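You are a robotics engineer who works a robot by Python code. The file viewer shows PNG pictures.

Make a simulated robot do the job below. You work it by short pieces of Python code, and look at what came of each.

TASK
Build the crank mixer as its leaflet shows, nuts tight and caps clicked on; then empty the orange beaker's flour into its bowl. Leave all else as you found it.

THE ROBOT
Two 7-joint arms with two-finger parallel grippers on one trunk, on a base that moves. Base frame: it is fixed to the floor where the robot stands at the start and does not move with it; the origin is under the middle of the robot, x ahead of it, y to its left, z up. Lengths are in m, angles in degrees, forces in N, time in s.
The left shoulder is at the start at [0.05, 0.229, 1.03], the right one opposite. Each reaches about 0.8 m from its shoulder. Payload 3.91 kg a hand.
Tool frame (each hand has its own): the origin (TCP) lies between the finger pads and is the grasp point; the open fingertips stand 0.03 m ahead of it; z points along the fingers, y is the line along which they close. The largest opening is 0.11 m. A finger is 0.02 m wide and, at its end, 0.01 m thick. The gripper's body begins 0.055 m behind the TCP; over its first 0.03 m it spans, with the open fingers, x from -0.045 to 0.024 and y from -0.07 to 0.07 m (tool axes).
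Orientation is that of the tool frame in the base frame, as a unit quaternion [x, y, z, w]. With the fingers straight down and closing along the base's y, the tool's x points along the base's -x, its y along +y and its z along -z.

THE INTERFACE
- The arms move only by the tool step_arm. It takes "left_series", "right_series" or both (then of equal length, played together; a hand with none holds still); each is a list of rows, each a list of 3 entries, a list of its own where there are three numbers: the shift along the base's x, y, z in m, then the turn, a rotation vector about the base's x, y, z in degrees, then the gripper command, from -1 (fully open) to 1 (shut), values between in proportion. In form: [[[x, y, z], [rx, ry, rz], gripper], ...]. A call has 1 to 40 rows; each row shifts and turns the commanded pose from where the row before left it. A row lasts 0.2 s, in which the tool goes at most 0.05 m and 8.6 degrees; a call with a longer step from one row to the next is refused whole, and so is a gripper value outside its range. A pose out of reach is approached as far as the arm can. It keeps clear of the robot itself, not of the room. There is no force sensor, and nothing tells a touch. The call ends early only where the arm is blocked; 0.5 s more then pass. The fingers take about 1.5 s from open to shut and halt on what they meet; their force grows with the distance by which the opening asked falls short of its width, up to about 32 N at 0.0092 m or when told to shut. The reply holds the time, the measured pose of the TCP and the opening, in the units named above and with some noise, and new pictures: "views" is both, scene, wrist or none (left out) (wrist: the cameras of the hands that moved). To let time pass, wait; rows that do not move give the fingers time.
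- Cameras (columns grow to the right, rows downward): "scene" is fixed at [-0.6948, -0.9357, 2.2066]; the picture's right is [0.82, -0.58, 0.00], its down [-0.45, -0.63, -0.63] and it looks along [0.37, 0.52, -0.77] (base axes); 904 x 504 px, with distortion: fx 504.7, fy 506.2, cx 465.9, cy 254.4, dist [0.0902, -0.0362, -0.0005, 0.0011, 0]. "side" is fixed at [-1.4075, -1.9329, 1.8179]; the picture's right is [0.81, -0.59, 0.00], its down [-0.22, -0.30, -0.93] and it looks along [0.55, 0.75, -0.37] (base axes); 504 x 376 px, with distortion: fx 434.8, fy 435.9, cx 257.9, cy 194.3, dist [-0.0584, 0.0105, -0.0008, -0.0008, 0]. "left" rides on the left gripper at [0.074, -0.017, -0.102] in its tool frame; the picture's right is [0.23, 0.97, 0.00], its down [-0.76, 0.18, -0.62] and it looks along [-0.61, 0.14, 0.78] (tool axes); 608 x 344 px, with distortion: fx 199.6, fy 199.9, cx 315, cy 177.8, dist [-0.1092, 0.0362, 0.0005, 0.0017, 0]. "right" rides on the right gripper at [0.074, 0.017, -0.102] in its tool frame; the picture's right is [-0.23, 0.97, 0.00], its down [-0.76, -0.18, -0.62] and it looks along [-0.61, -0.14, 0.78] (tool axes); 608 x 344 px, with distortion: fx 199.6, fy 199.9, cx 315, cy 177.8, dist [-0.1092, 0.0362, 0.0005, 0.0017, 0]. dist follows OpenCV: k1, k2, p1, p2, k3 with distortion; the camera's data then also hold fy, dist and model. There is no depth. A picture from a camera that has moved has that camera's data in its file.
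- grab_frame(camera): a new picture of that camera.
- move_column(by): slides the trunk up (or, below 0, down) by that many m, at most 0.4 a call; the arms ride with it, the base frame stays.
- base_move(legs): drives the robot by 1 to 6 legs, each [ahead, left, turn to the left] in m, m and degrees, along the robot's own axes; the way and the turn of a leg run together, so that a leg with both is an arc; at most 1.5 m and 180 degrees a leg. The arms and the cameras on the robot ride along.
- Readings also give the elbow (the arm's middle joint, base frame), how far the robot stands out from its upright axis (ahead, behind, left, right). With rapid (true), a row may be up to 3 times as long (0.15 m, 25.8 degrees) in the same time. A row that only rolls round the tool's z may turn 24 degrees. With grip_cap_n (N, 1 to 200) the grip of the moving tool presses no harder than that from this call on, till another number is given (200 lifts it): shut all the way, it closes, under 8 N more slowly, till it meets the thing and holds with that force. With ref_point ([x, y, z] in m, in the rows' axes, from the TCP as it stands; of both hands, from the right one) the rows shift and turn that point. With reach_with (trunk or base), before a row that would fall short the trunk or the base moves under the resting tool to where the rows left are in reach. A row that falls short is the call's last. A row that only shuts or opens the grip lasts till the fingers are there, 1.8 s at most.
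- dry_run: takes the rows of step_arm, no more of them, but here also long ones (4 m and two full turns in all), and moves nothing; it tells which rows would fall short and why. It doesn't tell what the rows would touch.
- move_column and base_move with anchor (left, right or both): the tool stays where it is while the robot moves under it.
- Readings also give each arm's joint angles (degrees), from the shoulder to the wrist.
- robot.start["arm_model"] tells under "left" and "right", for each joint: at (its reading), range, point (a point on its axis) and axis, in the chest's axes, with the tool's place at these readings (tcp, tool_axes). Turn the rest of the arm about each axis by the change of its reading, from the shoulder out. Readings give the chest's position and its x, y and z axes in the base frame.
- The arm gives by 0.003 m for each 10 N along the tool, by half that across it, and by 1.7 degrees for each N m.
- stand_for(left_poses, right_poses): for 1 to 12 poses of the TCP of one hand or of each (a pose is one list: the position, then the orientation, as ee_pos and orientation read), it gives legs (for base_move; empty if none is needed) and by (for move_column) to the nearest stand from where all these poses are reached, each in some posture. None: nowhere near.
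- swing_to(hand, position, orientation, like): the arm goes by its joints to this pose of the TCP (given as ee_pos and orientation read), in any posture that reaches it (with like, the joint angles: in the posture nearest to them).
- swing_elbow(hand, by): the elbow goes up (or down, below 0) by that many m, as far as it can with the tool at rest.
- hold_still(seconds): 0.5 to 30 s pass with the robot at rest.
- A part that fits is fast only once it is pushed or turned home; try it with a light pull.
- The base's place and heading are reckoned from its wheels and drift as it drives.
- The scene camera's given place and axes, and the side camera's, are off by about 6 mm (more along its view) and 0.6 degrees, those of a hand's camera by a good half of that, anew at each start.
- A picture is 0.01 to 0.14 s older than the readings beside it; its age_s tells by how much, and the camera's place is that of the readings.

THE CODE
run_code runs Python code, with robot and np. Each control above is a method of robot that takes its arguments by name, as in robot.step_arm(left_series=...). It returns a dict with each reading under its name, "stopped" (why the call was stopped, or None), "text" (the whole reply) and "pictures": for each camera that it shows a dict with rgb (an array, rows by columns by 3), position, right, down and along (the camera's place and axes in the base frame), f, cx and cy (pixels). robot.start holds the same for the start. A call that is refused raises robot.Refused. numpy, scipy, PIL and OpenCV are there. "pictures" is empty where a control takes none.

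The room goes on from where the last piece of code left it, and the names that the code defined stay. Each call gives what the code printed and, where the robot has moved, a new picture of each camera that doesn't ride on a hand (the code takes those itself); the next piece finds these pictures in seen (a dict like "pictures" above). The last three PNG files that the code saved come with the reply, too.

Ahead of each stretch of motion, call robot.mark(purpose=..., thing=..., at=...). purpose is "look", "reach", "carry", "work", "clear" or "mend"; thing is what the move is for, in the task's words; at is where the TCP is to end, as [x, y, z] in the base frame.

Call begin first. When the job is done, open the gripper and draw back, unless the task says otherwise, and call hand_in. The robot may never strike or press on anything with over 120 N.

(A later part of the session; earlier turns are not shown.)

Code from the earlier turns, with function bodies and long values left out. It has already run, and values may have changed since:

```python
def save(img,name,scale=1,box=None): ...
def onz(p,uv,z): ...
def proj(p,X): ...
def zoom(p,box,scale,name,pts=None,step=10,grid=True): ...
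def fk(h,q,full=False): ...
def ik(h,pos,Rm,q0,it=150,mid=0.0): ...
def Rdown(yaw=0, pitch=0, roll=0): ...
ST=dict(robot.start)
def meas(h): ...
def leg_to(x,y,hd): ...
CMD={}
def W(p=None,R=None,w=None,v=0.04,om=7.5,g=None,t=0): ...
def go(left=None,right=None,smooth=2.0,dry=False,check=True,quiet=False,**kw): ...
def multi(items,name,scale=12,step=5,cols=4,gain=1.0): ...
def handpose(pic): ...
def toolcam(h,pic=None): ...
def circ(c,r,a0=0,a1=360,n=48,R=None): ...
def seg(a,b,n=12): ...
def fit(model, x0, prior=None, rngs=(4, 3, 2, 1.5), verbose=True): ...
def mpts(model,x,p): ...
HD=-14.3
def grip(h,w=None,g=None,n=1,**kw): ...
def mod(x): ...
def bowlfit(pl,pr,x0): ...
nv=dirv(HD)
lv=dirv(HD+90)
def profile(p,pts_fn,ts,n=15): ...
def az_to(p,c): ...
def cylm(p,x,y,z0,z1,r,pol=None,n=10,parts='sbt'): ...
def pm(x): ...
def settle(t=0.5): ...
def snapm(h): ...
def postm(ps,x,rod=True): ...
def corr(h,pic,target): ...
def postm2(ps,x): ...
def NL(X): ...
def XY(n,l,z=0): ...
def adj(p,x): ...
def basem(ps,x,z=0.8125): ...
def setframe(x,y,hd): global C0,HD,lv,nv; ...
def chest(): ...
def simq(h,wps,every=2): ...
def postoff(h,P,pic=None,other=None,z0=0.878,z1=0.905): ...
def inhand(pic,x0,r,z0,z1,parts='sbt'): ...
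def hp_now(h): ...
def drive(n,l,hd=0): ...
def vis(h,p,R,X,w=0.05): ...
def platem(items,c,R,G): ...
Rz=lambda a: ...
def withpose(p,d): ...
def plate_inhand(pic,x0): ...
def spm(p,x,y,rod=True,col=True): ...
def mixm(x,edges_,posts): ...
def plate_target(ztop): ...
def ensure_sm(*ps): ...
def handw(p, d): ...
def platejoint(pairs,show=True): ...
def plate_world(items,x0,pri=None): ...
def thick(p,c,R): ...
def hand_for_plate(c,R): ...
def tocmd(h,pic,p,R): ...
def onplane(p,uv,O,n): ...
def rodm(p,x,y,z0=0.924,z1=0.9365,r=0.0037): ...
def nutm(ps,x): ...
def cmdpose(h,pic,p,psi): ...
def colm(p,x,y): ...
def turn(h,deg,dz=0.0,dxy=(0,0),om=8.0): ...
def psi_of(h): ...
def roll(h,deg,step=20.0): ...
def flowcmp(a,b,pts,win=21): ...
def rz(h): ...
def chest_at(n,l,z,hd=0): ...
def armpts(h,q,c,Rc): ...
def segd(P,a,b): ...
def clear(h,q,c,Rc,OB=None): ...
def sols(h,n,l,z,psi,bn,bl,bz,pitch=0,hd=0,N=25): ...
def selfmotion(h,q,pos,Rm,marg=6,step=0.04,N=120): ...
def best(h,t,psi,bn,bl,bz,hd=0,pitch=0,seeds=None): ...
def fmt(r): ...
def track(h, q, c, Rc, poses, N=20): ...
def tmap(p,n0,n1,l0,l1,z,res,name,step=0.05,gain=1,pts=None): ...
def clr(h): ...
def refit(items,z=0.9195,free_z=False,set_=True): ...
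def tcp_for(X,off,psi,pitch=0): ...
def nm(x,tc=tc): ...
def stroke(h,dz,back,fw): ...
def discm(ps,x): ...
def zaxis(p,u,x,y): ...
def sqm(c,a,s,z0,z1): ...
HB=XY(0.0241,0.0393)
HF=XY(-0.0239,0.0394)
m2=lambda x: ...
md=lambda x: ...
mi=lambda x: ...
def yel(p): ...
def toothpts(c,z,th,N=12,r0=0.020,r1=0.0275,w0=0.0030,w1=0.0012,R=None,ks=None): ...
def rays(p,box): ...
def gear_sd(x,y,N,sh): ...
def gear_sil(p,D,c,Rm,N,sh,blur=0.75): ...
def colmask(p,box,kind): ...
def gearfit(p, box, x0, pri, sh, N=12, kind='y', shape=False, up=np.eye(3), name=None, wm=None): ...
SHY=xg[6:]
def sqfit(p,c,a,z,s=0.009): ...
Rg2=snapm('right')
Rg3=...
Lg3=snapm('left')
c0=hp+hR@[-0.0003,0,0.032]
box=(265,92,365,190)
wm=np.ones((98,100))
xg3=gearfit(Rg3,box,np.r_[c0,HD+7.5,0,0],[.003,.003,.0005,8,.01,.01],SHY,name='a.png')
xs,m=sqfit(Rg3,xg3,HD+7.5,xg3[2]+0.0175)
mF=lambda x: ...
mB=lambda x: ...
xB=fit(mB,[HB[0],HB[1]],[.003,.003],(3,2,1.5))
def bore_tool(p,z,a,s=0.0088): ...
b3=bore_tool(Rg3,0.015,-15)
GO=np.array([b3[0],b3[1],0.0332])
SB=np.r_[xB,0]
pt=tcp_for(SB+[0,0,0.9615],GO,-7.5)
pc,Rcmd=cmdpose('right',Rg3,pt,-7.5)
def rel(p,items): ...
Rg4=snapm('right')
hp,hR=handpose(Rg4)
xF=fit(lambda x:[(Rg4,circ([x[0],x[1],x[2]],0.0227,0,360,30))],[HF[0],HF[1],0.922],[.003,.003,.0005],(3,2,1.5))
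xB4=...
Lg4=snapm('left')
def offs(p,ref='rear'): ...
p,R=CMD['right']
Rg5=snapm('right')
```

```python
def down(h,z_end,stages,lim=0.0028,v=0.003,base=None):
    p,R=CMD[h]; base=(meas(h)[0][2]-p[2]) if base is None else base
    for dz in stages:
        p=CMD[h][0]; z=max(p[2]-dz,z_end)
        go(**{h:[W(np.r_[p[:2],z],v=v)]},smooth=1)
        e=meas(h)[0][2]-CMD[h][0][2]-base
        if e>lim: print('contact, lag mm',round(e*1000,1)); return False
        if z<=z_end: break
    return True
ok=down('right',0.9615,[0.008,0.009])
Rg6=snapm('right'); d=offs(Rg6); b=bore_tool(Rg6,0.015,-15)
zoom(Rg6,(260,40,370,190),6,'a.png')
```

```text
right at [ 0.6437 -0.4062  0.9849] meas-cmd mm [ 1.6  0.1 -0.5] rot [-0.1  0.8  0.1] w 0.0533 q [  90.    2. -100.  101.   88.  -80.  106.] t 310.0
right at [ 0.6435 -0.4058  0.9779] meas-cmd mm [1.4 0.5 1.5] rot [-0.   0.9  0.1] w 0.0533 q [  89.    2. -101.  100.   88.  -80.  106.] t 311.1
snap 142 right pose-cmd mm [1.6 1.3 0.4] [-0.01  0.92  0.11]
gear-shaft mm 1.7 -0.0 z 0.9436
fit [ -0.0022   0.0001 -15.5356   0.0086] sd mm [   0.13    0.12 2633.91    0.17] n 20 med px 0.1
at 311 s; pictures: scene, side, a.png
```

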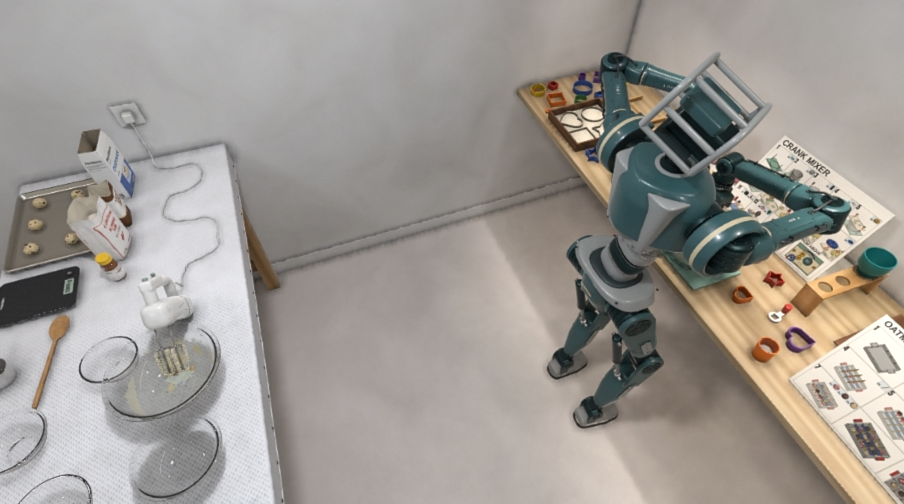

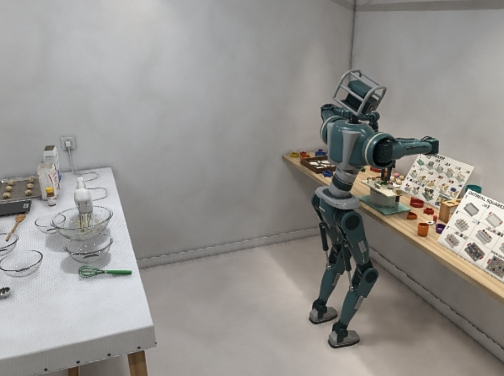

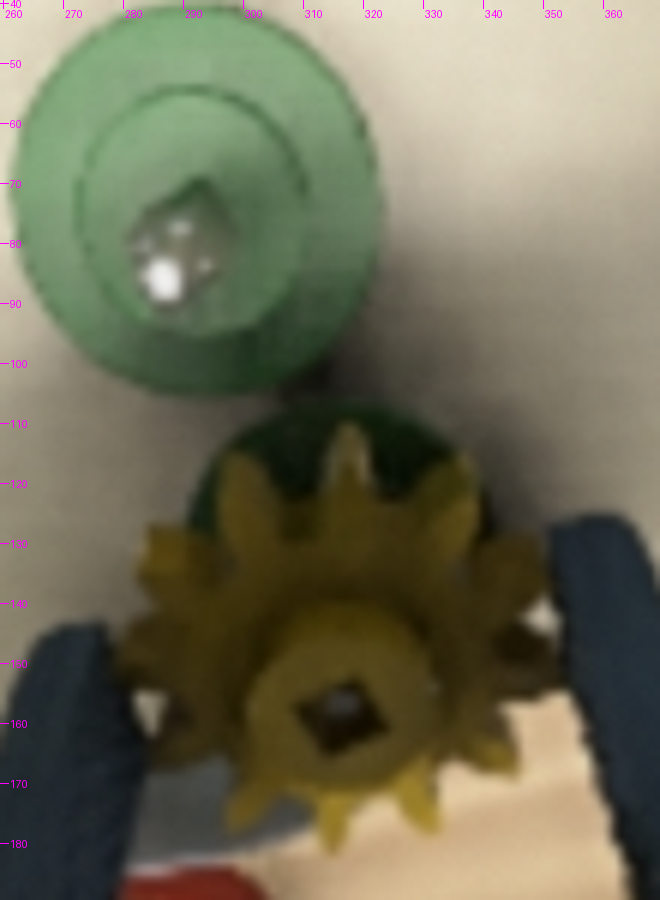

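```python
p,R=CMD['right']; go(right=[W(p-0.001*nv+[0,0,-0.002],t=1)],smooth=0.5)
ok=down('right',0.9600,[0.004,0.011],base=0.0,lim=0.003)
Rg7=snapm('right'); d=offs(Rg7)
Lg7=snapm('left')
multi([(Rg7,(260,40,370,190)),(Lg7,(135,80,220,180))],'b.png',scale=6,step=10,gain=1.3)
```

```text
right at [ 0.6423 -0.4061  0.9754] meas-cmd mm [ 1.2 -0.   1. ] rot [0.  0.8 0.1] w 0.0533 q [  89.    2. -101.  100.   87.  -80.  106.] t 311.6
right at [ 0.6427 -0.4063  0.9722] meas-cmd mm [ 1.6 -0.2  1.8] rot [-0.1  0.7  0.3] w 0.0533 q [  88.    2. -101.  100.   87.  -79.  107.] t 312.3
right at [ 0.6415 -0.4054  0.9631] meas-cmd mm [0.4 0.7 3.1] rot [0.1 0.6 0.3] w 0.0533 q [  88.    2. -102.  100.   86.  -79.  107.] t 313.7
contact, lag mm 3.1
snap 143 right pose-cmd mm [0.4 0.7 2.4] [0.12 0.67 0.28]
gear-shaft mm -0.1 -0.1 z 0.9292
snap 144 left pose-cmd mm [0.9 1.9 0.8] [ 0.01 -0.04 -0.04]
at 314 s; pictures: scene, side, b.png
```

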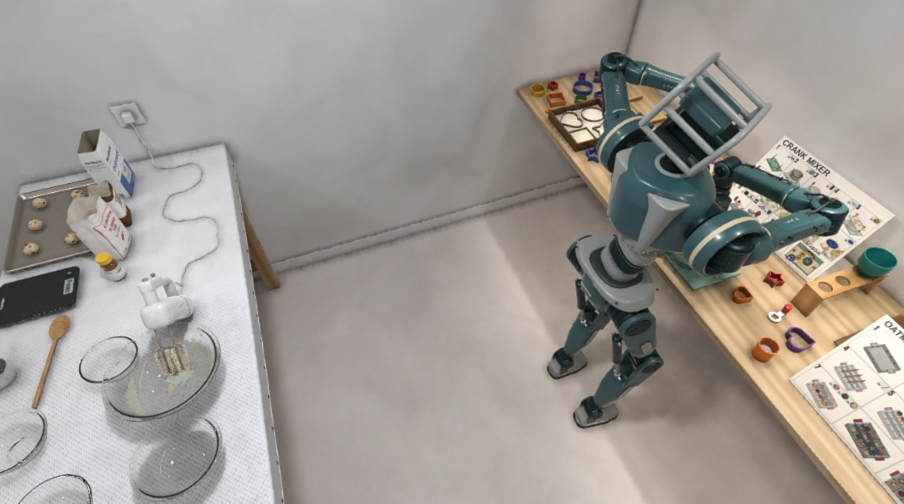

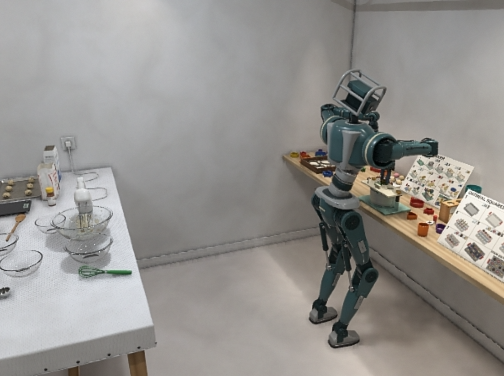

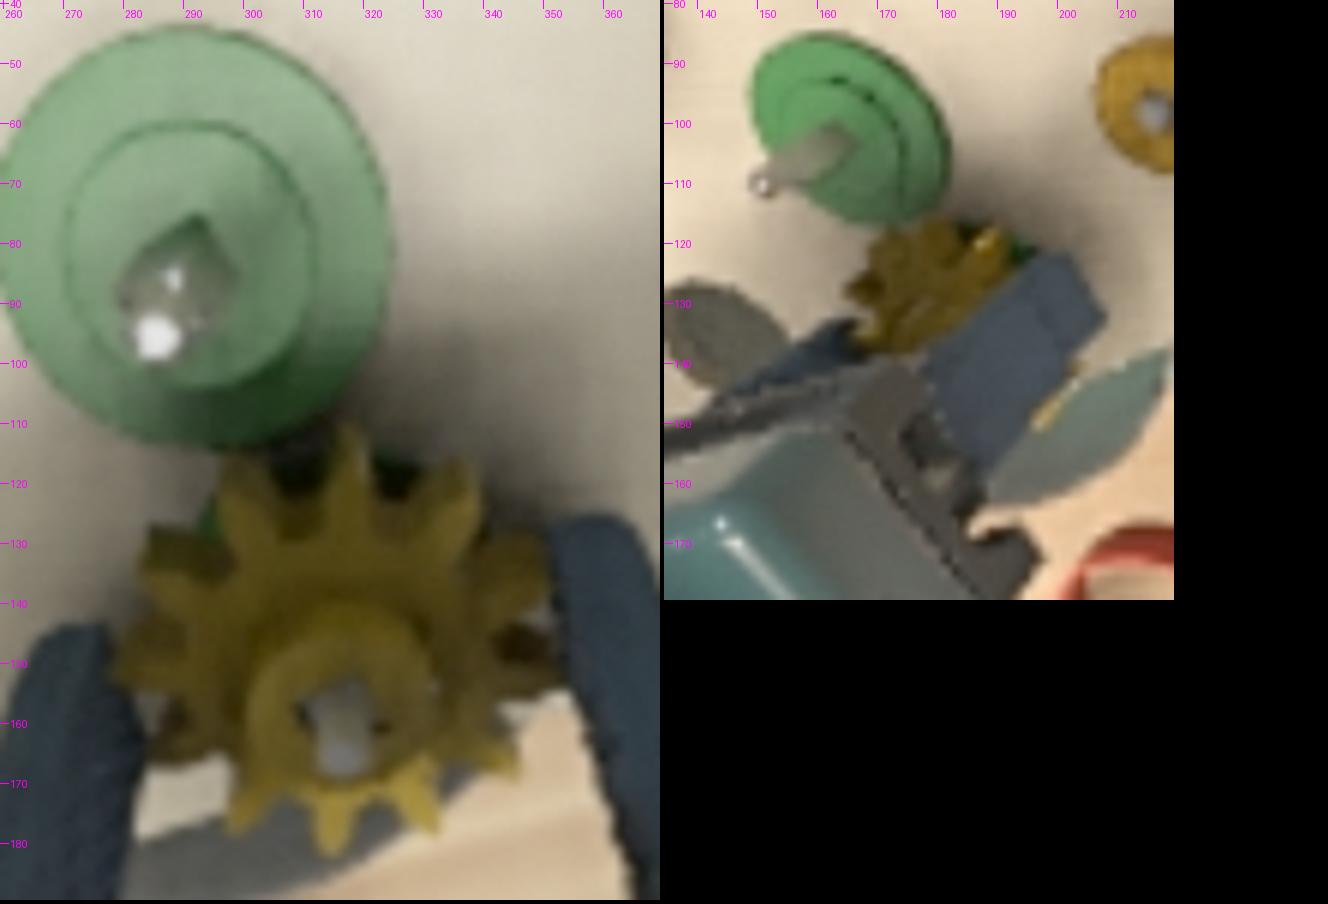

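```python
def best2(h,t,psi,bn,bl,bz,hd=0,pitch=0,q3=-121,seed=(80,20,-110,50,100,-60,20)):
    c,Rc=chest_at(bn,bl,bz,hd); pos=Rc.T@(XY(*t)-c); Rm=Rc.T@Rdown(HD+psi,pitch)
    q,e1,e2=ik(h,pos,Rm,seed,100)
    if e1>0.002 or e2>0.5: return None
    L=selfmotion(h,q,pos,Rm,N=30); a=min(L,key=lambda a:abs(a[2]-q3)); return a,clear(h,a,c,Rc)
for hd,bn in((0,-0.258),(15,-0.275),(25,-0.29),(35,-0.30),(25,-0.32)):
  for sl in(-0.78,-0.70):
    bl=sl-(0.05*np.sin(np.radians(hd))-0.229*np.cos(np.radians(hd))); row=''
    for bz,pitch in((1.23,0),(1.28,0),(1.23,10),(1.28,10)):
        r=best2('right',(0.358,-0.784,0.8345),0,bn,bl,bz,hd,pitch)
        row+=' | none        ' if r is None else ' | %.3f q4=%d'%(r[1][:2].min(),r[0][3])
    print(hd,bn,'bl %.2f'%bl,row)
```

```text
0 -0.258 bl -0.55  | 0.071 q4=27 | none         | 0.078 q4=48 | 0.083 q4=36
0 -0.258 bl -0.47  | 0.061 q4=19 | none         | 0.072 q4=45 | 0.078 q4=31
15 -0.275 bl -0.57  | 0.106 q4=52 | 0.113 q4=41 | 0.101 q4=65 | 0.112 q4=56
15 -0.275 bl -0.49  | 0.098 q4=49 | 0.108 q4=37 | 0.092 q4=62 | 0.105 q4=53
25 -0.29 bl -0.59  | 0.118 q4=60 | 0.131 q4=51 | 0.110 q4=72 | 0.124 q4=63
25 -0.29 bl -0.51  | 0.111 q4=58 | 0.125 q4=48 | 0.102 q4=69 | 0.118 q4=61
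35 -0.3 bl -0.62  | 0.131 q4=68 | 0.146 q4=59 | 0.121 q4=78 | 0.137 q4=70
35 -0.3 bl -0.54  | 0.122 q4=65 | 0.141 q4=57 | 0.111 q4=76 | 0.131 q4=68
25 -0.32 bl -0.59  | 0.100 q4=47 | 0.108 q4=35 | 0.098 q4=61 | 0.109 q4=52
25 -0.32 bl -0.51  | 0.094 q4=44 | 0.101 q4=30 | 0.092 q4=58 | 0.103 q4=49
at 314 s; pictures: none, as the robot has not moved
```

```python
robot.mark(purpose='reach',thing='second yellow gear',at=XY(0.358,-0.784,0.8345).tolist())
def relpose(target,psi,stand):
    # pose now that becomes (target,psi) once the base is at stand=(n,l,hd)
    b=ST['robot x, y, heading']; B0=np.r_[b[:2],0]; Bs=XY(stand[0],stand[1]); Bs[2]=0
    Rr=Rz(b[2]-(HD+stand[2])); return B0+Rr@(np.array(target)-Bs),Rr@Rdown(HD+psi)
stand=(-0.325,-0.585,30)
pp,RR=relpose(XY(0.33,-0.78,1.135),0,stand); print(NL(pp))
p,R=CMD['right']
wr=[W(p+[0,0,0.001],w=0.066,t=2),W(p+[0,0,0.025],v=0.015),W(p+[0,0,0.06],v=0.03),W(XY(0.09,-0.25,1.11),v=0.048),W(XY(0.13,-0.42,1.135),v=0.048),W(pp,RR,v=0.048)]
simq('right',wr,3)
go(right=wr)
Lh0=snapm('left'); zoom(Lh0,(130,70,220,160),8,'b.png')
print(leg_to(*XY(stand[0],stand[1])[:2],HD+30))
```

```text
[ 0.1616 -0.5301  1.135 ]
[0.022 0.038 0.96 ] [  86.    2. -101.  100.   83.  -80.  107.] elbow [ 0.05 -0.26  1.2 ] 0.0
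[0.022 0.038 0.965] [  85.    2. -100.  101.   83.  -81.  107.] elbow [ 0.05 -0.26  1.2 ] 0.0
[0.025 0.024 1.019] [ 93.   5. -96. 104.  91. -84. 107.] elbow [ 0.05 -0.27  1.24] 0.0
[ 0.055 -0.102  1.064] [ 99.  29. -95. 117.  97. -86.  95.] elbow [ 0.02 -0.4   1.27] 0.0
[ 0.086 -0.235  1.105] [105.  52. -95. 117. 101. -92.  73.] elbow [-0.06 -0.5   1.28] 0.0
[ 0.119 -0.372  1.128] [107.  67. -95. 105.  99. -98.  47.] elbow [-0.12 -0.54  1.27] 0.0
[ 0.151 -0.492  1.135] [ 107.   70.  -95.   85.   95. -101.   37.] elbow [-0.14 -0.55  1.26] 0.0
[ 0.162 -0.53   1.135] [ 106.   69.  -95.   76.   93. -101.   37.] elbow [-0.13 -0.55  1.27] 0.0
right at [ 0.642  -0.9908  1.1319] meas-cmd mm [ 0.6  0.5 -3.1] rot [ 0.3  0.4 -0.1] w 0.0662 q [ 106.   68.  -95.   75.   93. -101.   37.] t 318.3
snap 145 left pose-cmd mm [1.3 1.6 1.1] [ 0.01 -0.05 -0.04]
[-0.15949596837020127, -0.5326093110402323, 29.788955494868965]
at 318 s; pictures: scene, side, b.png
```

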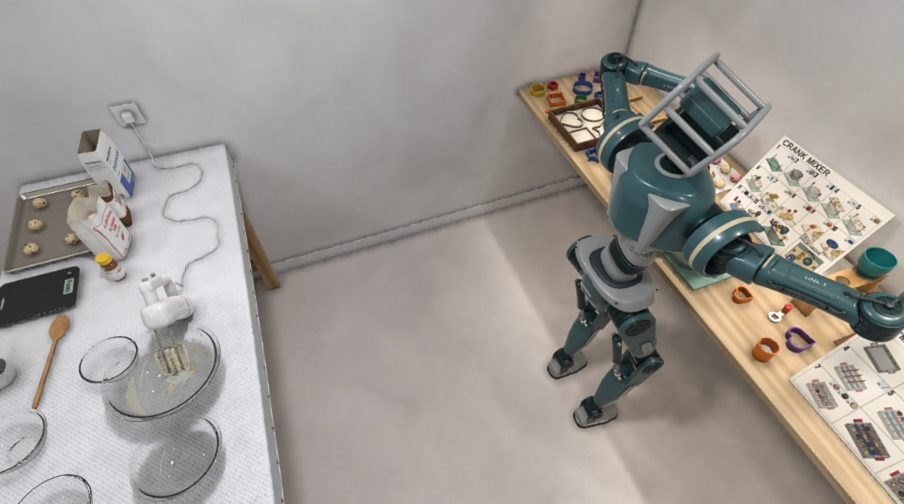

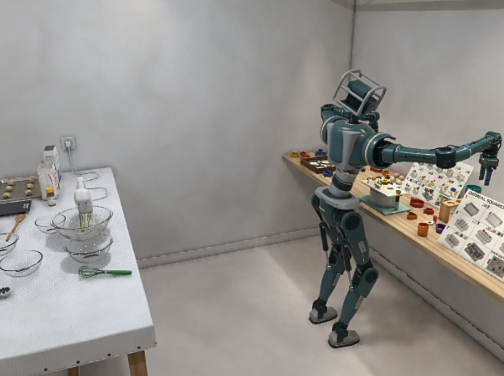

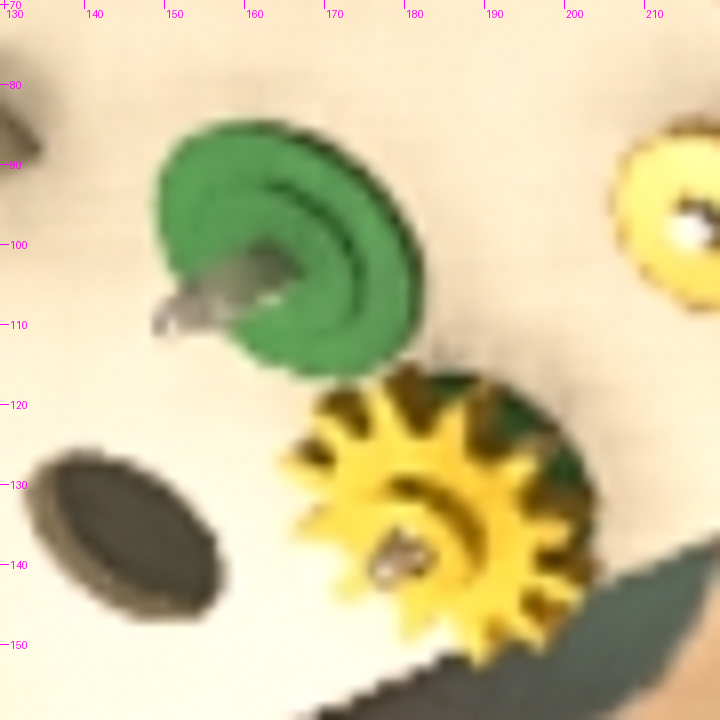

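```python
drive(*stand)
Rh1=snapm('right'); save(Rh1['rgb'],'a.png',2); print(NL(meas('right')[0]),clr('right'))
tmap(Rh1,0.30,0.42,-0.85,-0.72,0.811,0.0002,'b.png',step=0.02)
```

```text
base [0.1598, -0.9218, 16.4] [-0.3226 -0.5776  0.    ] t 323.7
left at [ 0.4239 -0.5624  1.0921] meas-cmd mm [ 0.3  2.7 -0.3] rot [-0.1 -0.  -0.3] w 0.0391 q [ 116.   68. -109.  126.  -79.   90. -158.] t 323.7
right at [ 0.7475 -1.2686  1.1328] meas-cmd mm [-0.2  0.9 -2.2] rot [-0.1  0.4  0.1] w 0.0662 q [ 106.   68.  -95.   75.   93. -101.   37.] t 323.7
snap 146 right pose-cmd mm [ 0.2  1.7 -2.7] [0.   0.4  0.07]
[ 0.3309 -0.774   1.1328] (array([0.202, 0.202, 0.233]), array([ 0.084, -0.934,  1.266]))
at 324 s; pictures: scene, side, a.png, b.png
```

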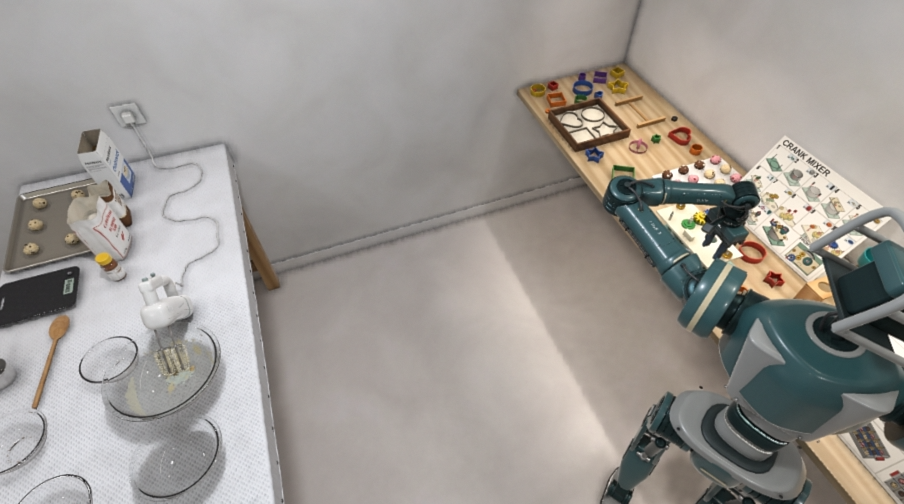

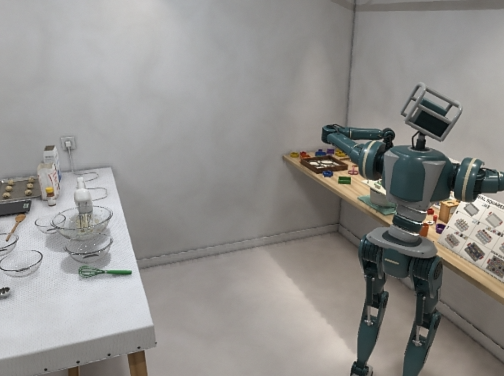

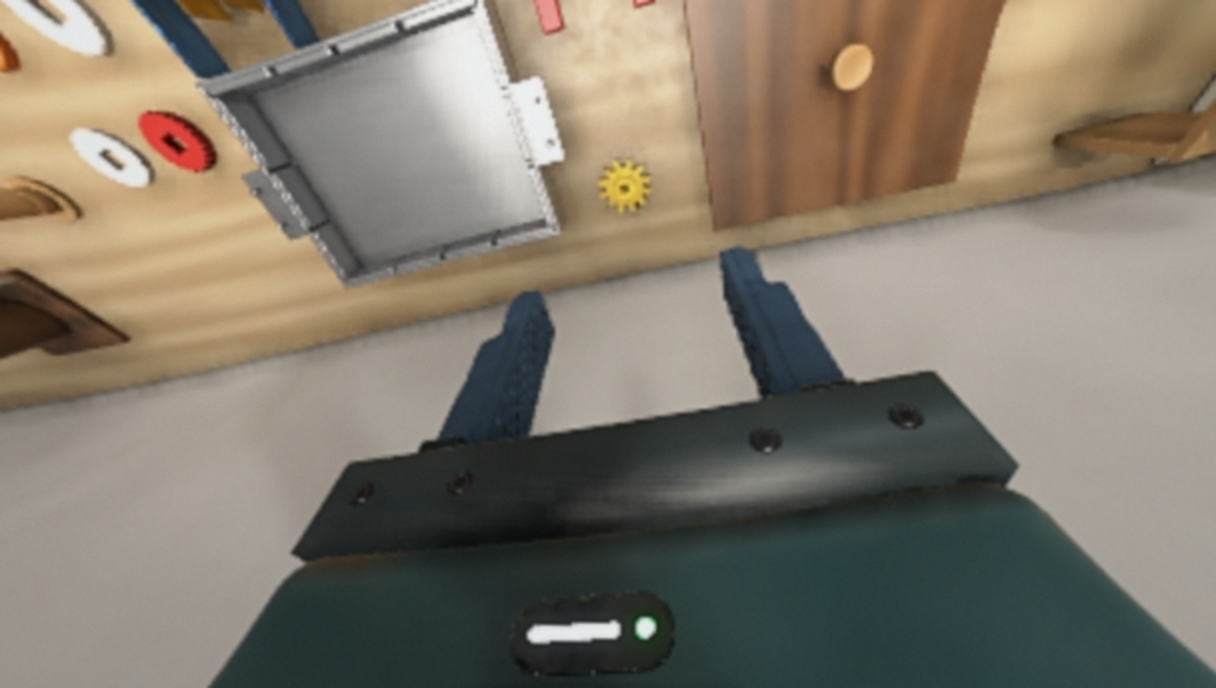

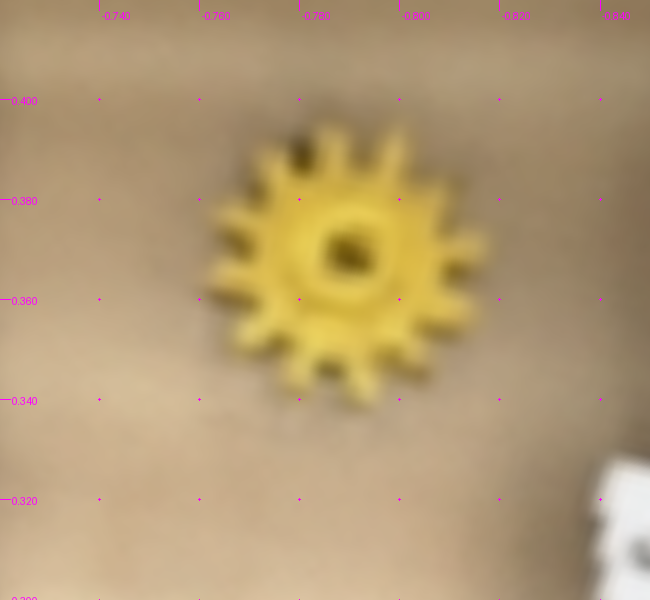

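```python
X0=XY(0.367,-0.790)
u=proj(Rh1,X0+[0,0,0.81]).ravel().astype(int); box=(u[0]-20,u[1]-20,u[0]+20,u[1]+20)
xg=gearfit(Rh1,box,[X0[0],X0[1],0.802,HD+7,0,0],[.004,.004,.0002,8,.001,.001],SHY,name='a.png'); print(NL(xg[:3]),xg[3]-HD)
print('wall',NL(onz(Rh1,(312,136),0.802)),NL(onz(Rh1,(420,116),0.802)),'red block end',NL(onz(Rh1,(276,15),0.812)))
LEAF=np.array([XY(-0.03+s*0.146,l,0.802+s*0.262) for s in np.linspace(0.3,1,12) for l in np.linspace(-0.495,-0.925,45)])
c,Rc=chest(); q=np.array(ST['right_joint angles'])
for qq in track('right',q,c,Rc,[(XY(0.366,-0.79,z),Rdown(HD-8)) for z in(1.05,0.95,0.9,0.8345)]): print(qq.round(),clear('right',qq,c,Rc).round(3),NL(armpts('right',qq,c,Rc)[0][3]).round(2))
pos,Rm=fk('right',qq)
for a in sorted(selfmotion('right',qq,pos,Rm,marg=1,N=30),key=lambda a:a[2])[:40:5]: print(a.round(),clear('right',a,c,Rc).round(3),NL(armpts('right',a,c,Rc)[0][3]).round(3))
```

```text
gear [ 0.7793 -1.2922  0.8018 -6.757   0.     -0.0001] sd [0.0001 0.0001 0.0002 0.2126 0.001  0.001 ] rms 0.164
[ 0.3674 -0.7894  0.8018] 7.054027280813909
wall [ 0.4669 -0.8131  0.802 ] [ 0.4704 -0.5607  0.802 ] red block end [ 0.2238 -0.8184  0.812 ]
[ 106.   68.  -95.   75.   93. -101.   37.] [0.203 0.203 0.226] [ 0.09 -0.93  1.26]
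[ 97.  66. -98.  66.  93. -89.  38.] [0.18  0.179 0.25 ] [ 0.1  -0.92  1.24]
[  85.   64. -101.   63.   95.  -76.   36.] [0.15  0.139 0.25 ] [ 0.1  -0.91  1.21]
[  79.   61. -102.   59.   97.  -69.   35.] [0.13  0.117 0.25 ] [ 0.11 -0.9   1.19]
[  71.   55. -101.   49.  100.  -62.   31.] [0.098 0.084 0.253] [ 0.11 -0.87  1.16]
[  88.   48. -145.   49.  133.  -50.   23.] [0.143 0.122 0.253] [ 0.132 -0.839  1.206]
[  86.   50. -137.   49.  126.  -52.   26.] [0.135 0.116 0.253] [ 0.128 -0.848  1.199]
[  83.   52. -129.   49.  119.  -54.   27.] [0.127 0.109 0.253] [ 0.124 -0.856  1.191]
[  79.   53. -120.   49.  113.  -57.   29.] [0.118 0.102 0.253] [ 0.121 -0.863  1.182]
[  75.   54. -112.   49.  107.  -59.   30.] [0.109 0.094 0.253] [ 0.117 -0.869  1.173]
[  71.   55. -103.   49.  101.  -62.   30.] [0.1   0.086 0.253] [ 0.113 -0.873  1.164]
[ 67.  55. -94.  49.  96. -64.  31.] [0.09  0.077 0.253] [ 0.109 -0.877  1.154]
[ 63.  55. -86.  49.  90. -67.  31.] [0.08  0.068 0.253] [ 0.105 -0.879  1.144]
at 324 s; pictures: a.png
```

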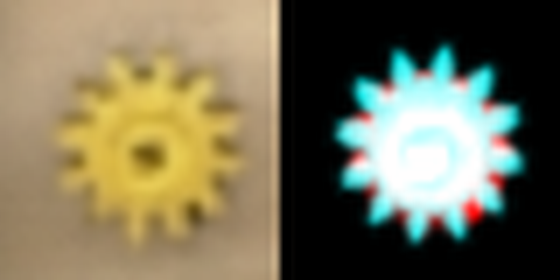

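```python
G2=np.r_[xg[:2],0]
go(right=[W(G2+[0,0,1.03],Rdown(HD-8),w=0.068,v=0.04),W(G2+[0,0,0.93],v=0.035),W(G2+[0,0,0.89],v=0.018)])
print(clr('right'))
Rh2=snapm('right'); save(Rh2['rgb'],'b.png',2)
u=proj(Rh2,G2+[0,0,0.81]).ravel().astype(int); box=(u[0]-36,u[1]-36,u[0]+36,u[1]+36)
xg=gearfit(Rh2,box,np.r_[xg[:4],0,0],[.004,.004,.0002,8,.001,.001],SHY,name='a.png'); print(NL(xg[:3]),xg[3]-HD)
```

```text
right at [ 0.7815 -1.2917  0.8863] meas-cmd mm [ 2.2  0.5 -3.7] rot [-0.1  0.5  0. ] w 0.0671 q [  77.   59. -101.   56.   97.  -69.   34.] t 326.2
(array([0.123, 0.11 , 0.253]), array([ 0.11 , -0.892,  1.183]))
snap 147 right pose-cmd mm [ 2.4  1.1 -4.4] [-0.14  0.55 -0.01]
gear [ 0.7801 -1.2912  0.8021 -7.2349 -0.      0.0001] sd [0.0001 0.     0.0002 0.0698 0.001  0.001 ] rms 0.082
[ 0.3679 -0.7882  0.8021] 6.576181320160749
at 326 s; pictures: scene, side, b.png, a.png
```

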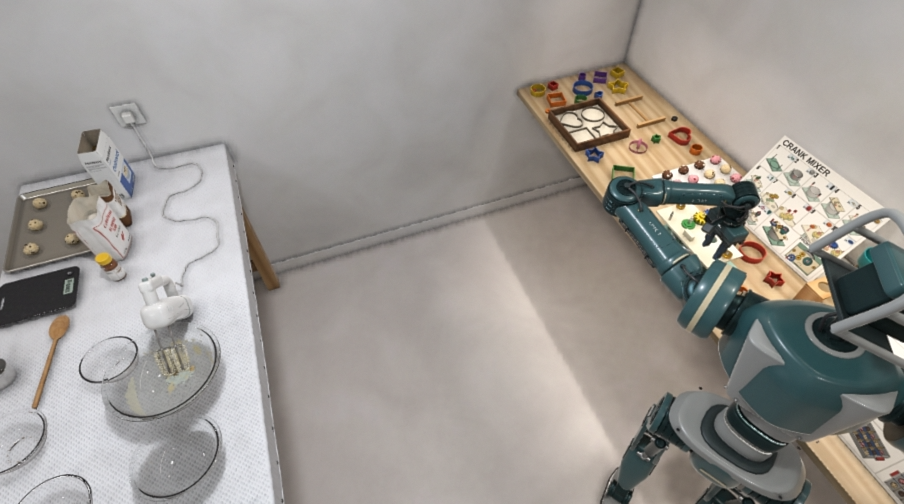

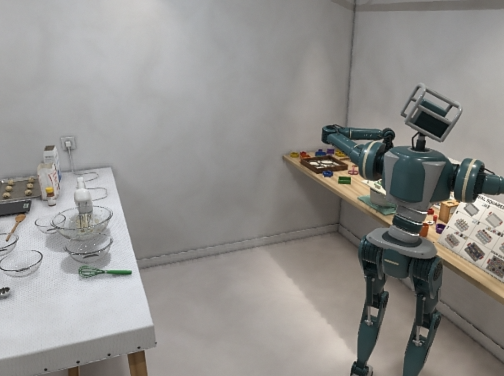

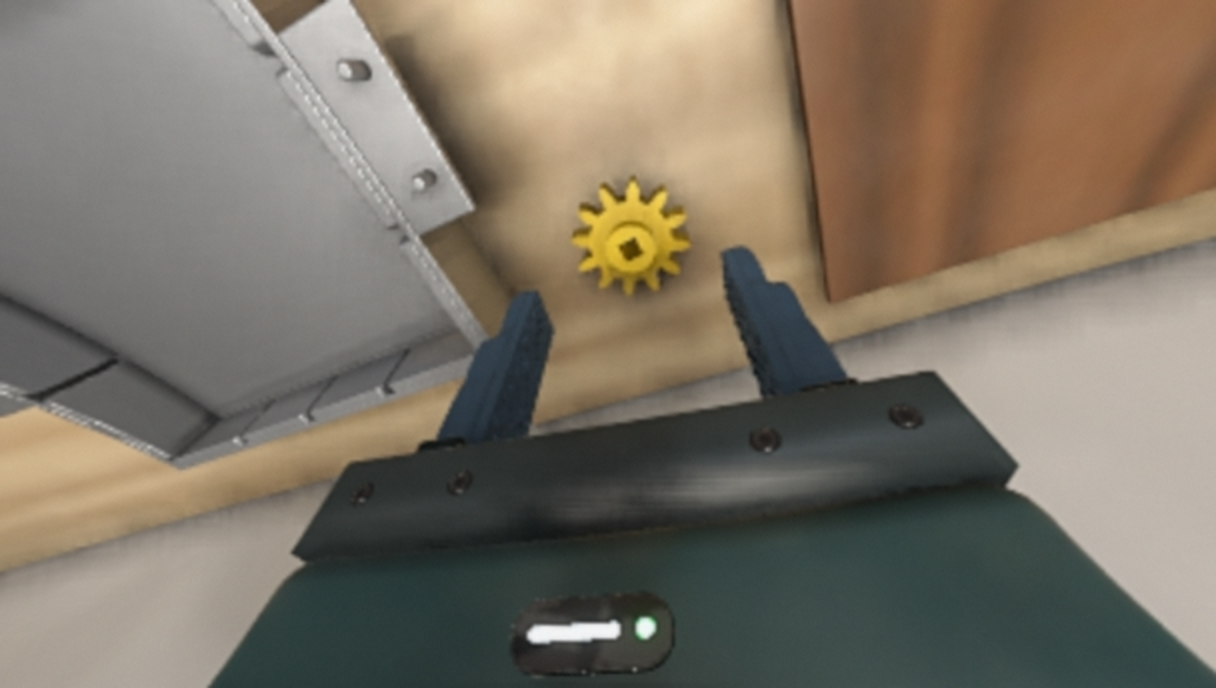

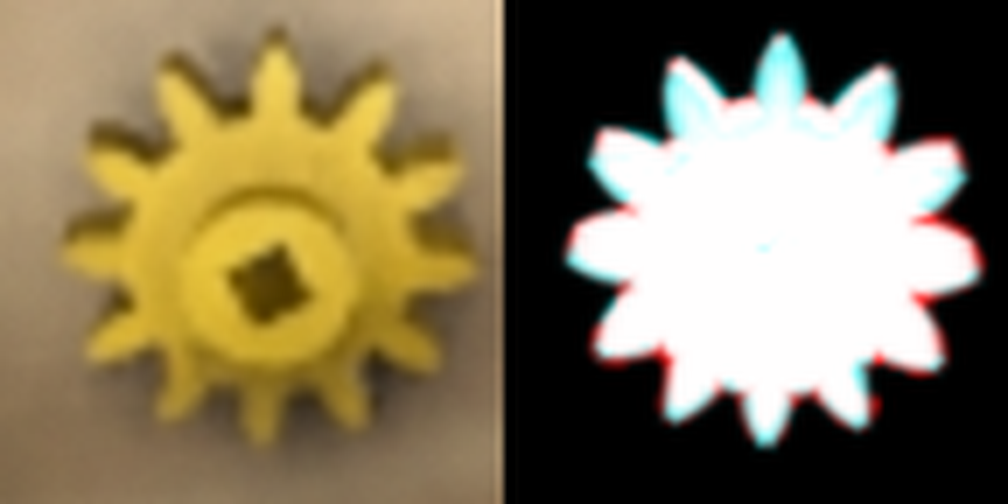

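```python
pt=np.array([xg[0],xg[1],0.8355]); pc,Rcmd=cmdpose('right',Rh2,pt,-8.4)
go(right=[W(pc+[0,0,0.012],Rcmd,w=0.066,v=0.014),W(pc,v=0.005)],smooth=1.5)
print(clr('right'))
Rh3=snapm('right'); hp,hR=handpose(Rh3)
xg2=gearfit(Rh3,(265,92,365,190),np.r_[xg[:4],0,0],[.004,.004,.0001,8,.001,.001],SHY,name='a.png'); it=hR.T@(xg2[:3]-hp); print(it*1000,hp)
b=bore_tool(Rh3,hp[2]-0.802-0.0182,-15)
```

```text
right at [ 0.7776 -1.2897  0.8372] meas-cmd mm [-0.1  2.6 -2.7] rot [-0.   0.4  0.4] w 0.0671 q [  71.   56. -100.   51.   98.  -63.   32.] t 328.0
(array([0.098, 0.084, 0.25 ]), array([ 0.109, -0.875,  1.162]))
snap 148 right pose-cmd mm [ 0.4  3.4 -3.8] [-0.07  0.42  0.39]
gear [ 0.7783 -1.2898  0.803  -7.2343  0.      0.0016] sd [0.     0.     0.0001 0.0528 0.001  0.001 ] rms 0.087
[-0.419  -0.8585 33.0831] [ 0.7781 -1.2889  0.8361]
fit [ -0.0004  -0.0008 -14.9434   0.0086] sd mm [   0.13    0.12 2590.11    0.17] n 20 med px 0.01
at 328 s; pictures: scene, side, a.png
```

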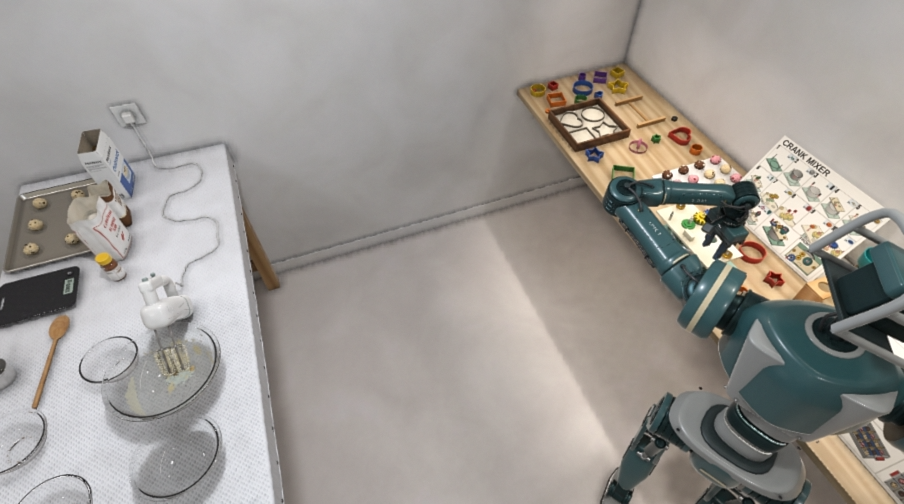

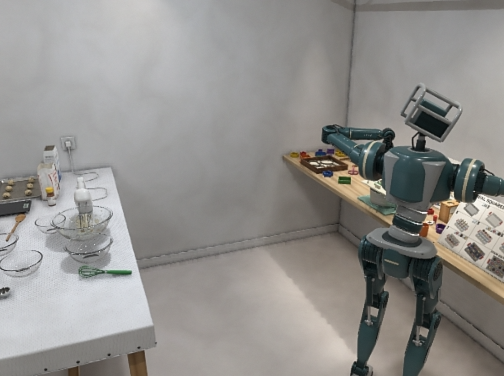

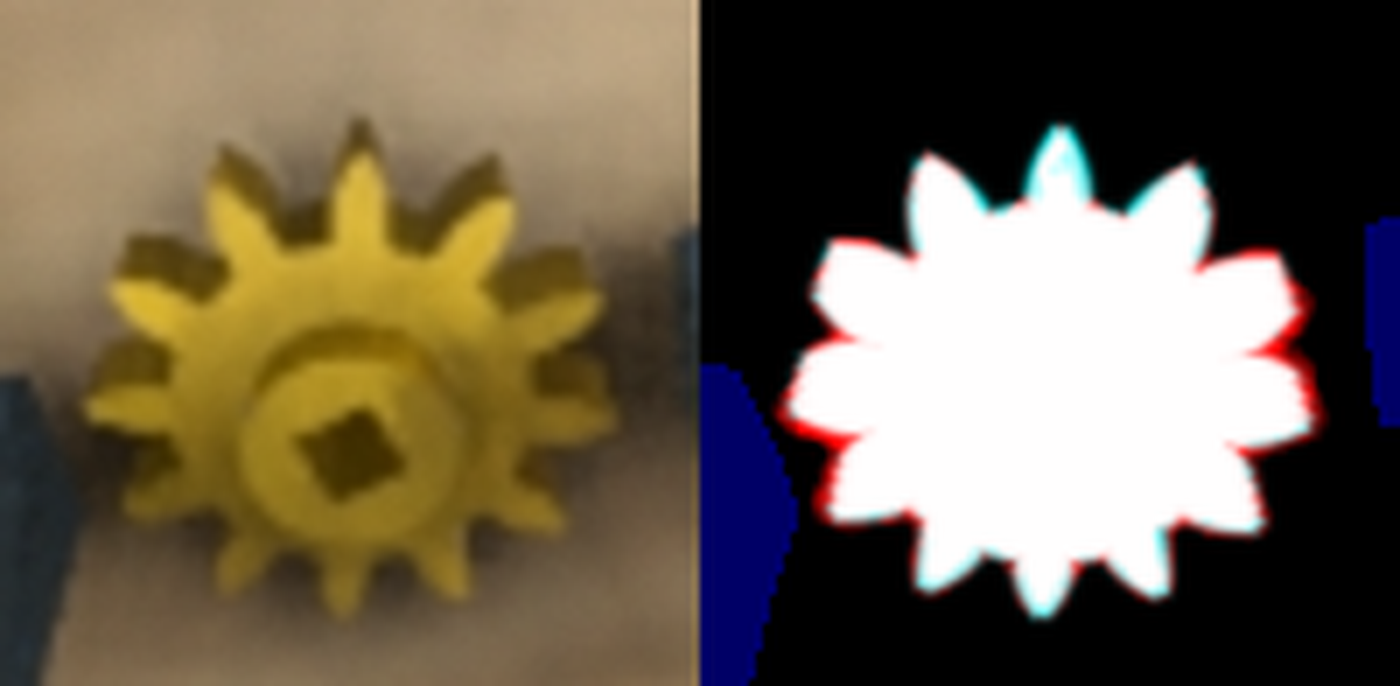

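```python
grip('right',g=1)
robot.mark(purpose='carry',thing='second yellow gear',at=XY(-0.024,0.0394,0.963).tolist())
stand=(-0.31,0.0,0)
pp,RR=relpose(XY(0.04,-0.08,1.14),-7.5,stand); print(NL(pp))
p,R=CMD['right']
wr=[W(p+[0,0,0.02],v=0.015),W(p+[0,0,0.12]-0.01*nv),W(XY(0.30,-0.75,1.10)),W(XY(0.22,-0.66,1.145)),W(pp,RR,v=0.045)]
simq('right',wr,3)
go(right=wr)
Rh4=snapm('right'); b=bore_tool(Rh4,0.016,-15); save(Rh4['rgb'],'a.png',2)
```

```text
right at [ 0.7777 -1.2899  0.8372] meas-cmd mm [-0.   2.4 -2.7] rot [-0.   0.4 -0.2] w 0.0533 q [  70.   56. -100.   51.   98.  -63.   32.] t 329.0
[ 0.0201 -0.4707  1.14  ]
[ 0.366 -0.79   0.84 ] [ 66.  56. -90.  51.  93. -65.  32.] elbow [ 0.1  -0.88  1.15] 0.0
[ 0.364 -0.79   0.883] [ 68.  61. -85.  58.  89. -71.  35.] elbow [ 0.1  -0.9   1.17] 0.0
[ 0.343 -0.781  0.991] [ 78.  69. -82.  74.  87. -85.  43.] elbow [ 0.08 -0.93  1.2 ] 0.0
[ 0.3   -0.749  1.09 ] [ 90.  72. -81.  87.  90. -99.  54.] elbow [ 0.08 -0.95  1.23] 0.0
[ 0.233 -0.675  1.137] [ 100.   68.  -85.  101.   97. -103.   72.] elbow [ 0.09 -0.93  1.25] 0.0
[ 0.144 -0.588  1.143] [107.  57. -90. 114. 104. -99.  84.] elbow [ 0.11 -0.88  1.28] 0.0
[ 0.051 -0.5    1.141] [110.  39. -92. 118. 108. -92.  91.] elbow [ 0.13 -0.79  1.31] 0.0
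[ 0.02  -0.471  1.14 ] [111.  31. -93. 117. 110. -89.  92.] elbow [ 0.13 -0.75  1.33] 0.0
right at [ 0.5171 -0.8981  1.1379] meas-cmd mm [-1.   1.7 -2.1] rot [-0.4  0.2  0.2] w 0.0533 q [106.  31. -88. 116. 107. -93.  93.] t 333.4
snap 149 right pose-cmd mm [-0.4  2.  -2.8] [-0.37  0.31  0.11]
fit [ -0.0004   0.0001 -14.2761   0.0084] sd mm [   0.13    0.12 2624.04    0.17] n 20 med px 0.01
at 333 s; pictures: scene, side, a.png
```

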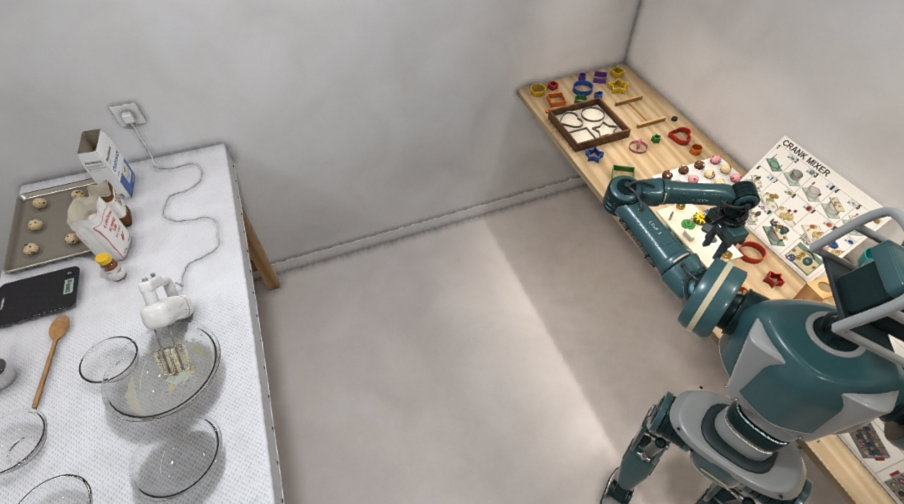

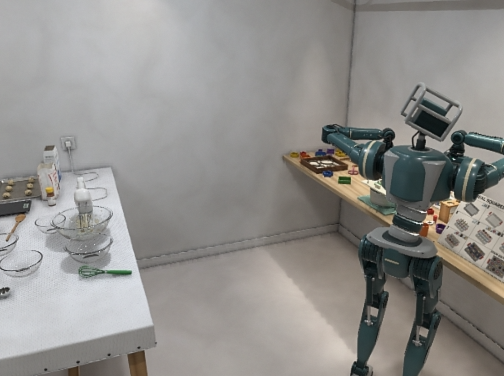

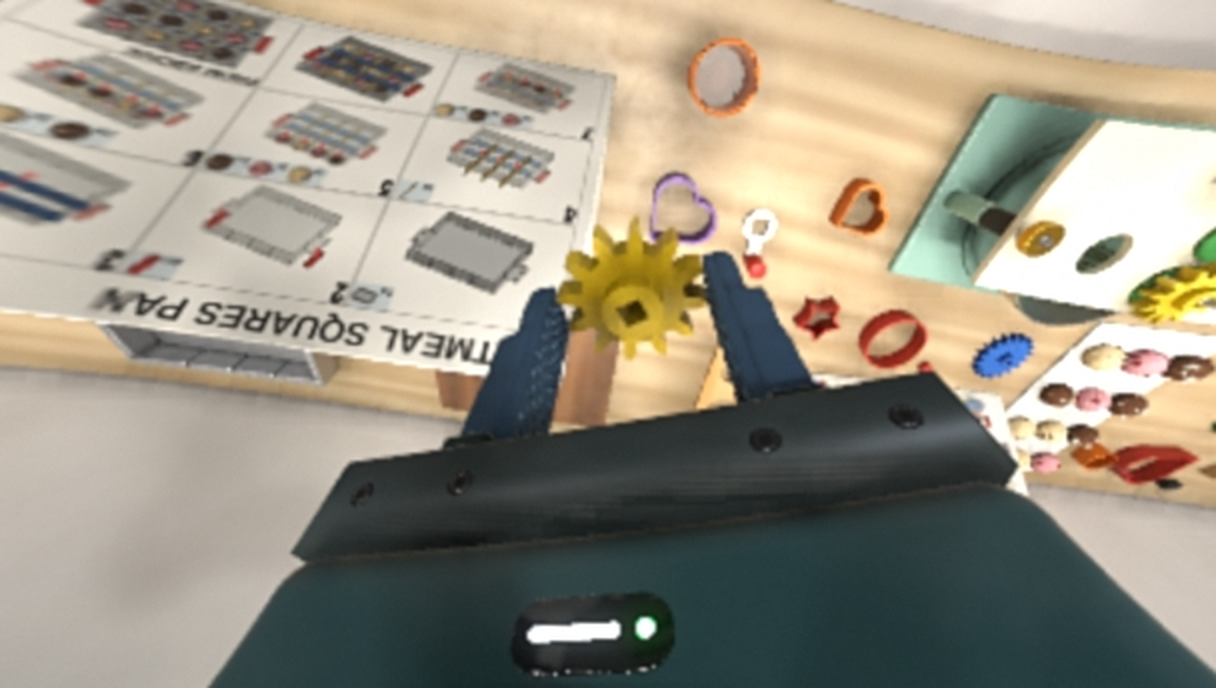

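```python
drive(*stand)
Li1=snapm('left'); Ri1=snapm('right')
x,m=refit([(Li1,k) for k in('F','L','R','hop')]+[(Li1,'B',0.03,0.45),(Li1,'B',0.85,0.97)],free_z=True,set_=False)
zoom(Li1,(30,10,280,190),4.5,'a.png',mpts(m,x,Li1),step=20); save(Ri1['rgb'],'b.png',2)
```

```text
base [0.3195, -0.3465, -14.3] [-0.3049  0.0192  0.    ] t 338.8
left at [ 0.7285 -0.1686  1.0912] meas-cmd mm [ 0.4  1.7 -1.2] rot [ 0.1 -0.  -0.1] w 0.0391 q [ 116.   68. -108.  126.  -79.   90. -158.] t 338.8
right at [ 0.6441 -0.5062  1.137 ] meas-cmd mm [ 1.6  1.3 -3. ] rot [-0.2  0.6  0. ] w 0.0533 q [106.  31. -88. 116. 107. -93.  93.] t 338.8
snap 150 left pose-cmd mm [ 1.1  1.6 -0.4] [ 0.02  0.02 -0.11]
snap 151 right pose-cmd mm [ 1.5  1.8 -3.4] [-0.21  0.62  0.05]
fit [  0.6157  -0.4392 -13.4583   0.9177] sd mm [ 0.09  0.24 45.44  0.22] n 166 med px 0.12
shift NL mm [ 4.8 -0. ] hd 0.35 z 0.9177
at 339 s; pictures: scene, side, a.png, b.png
```

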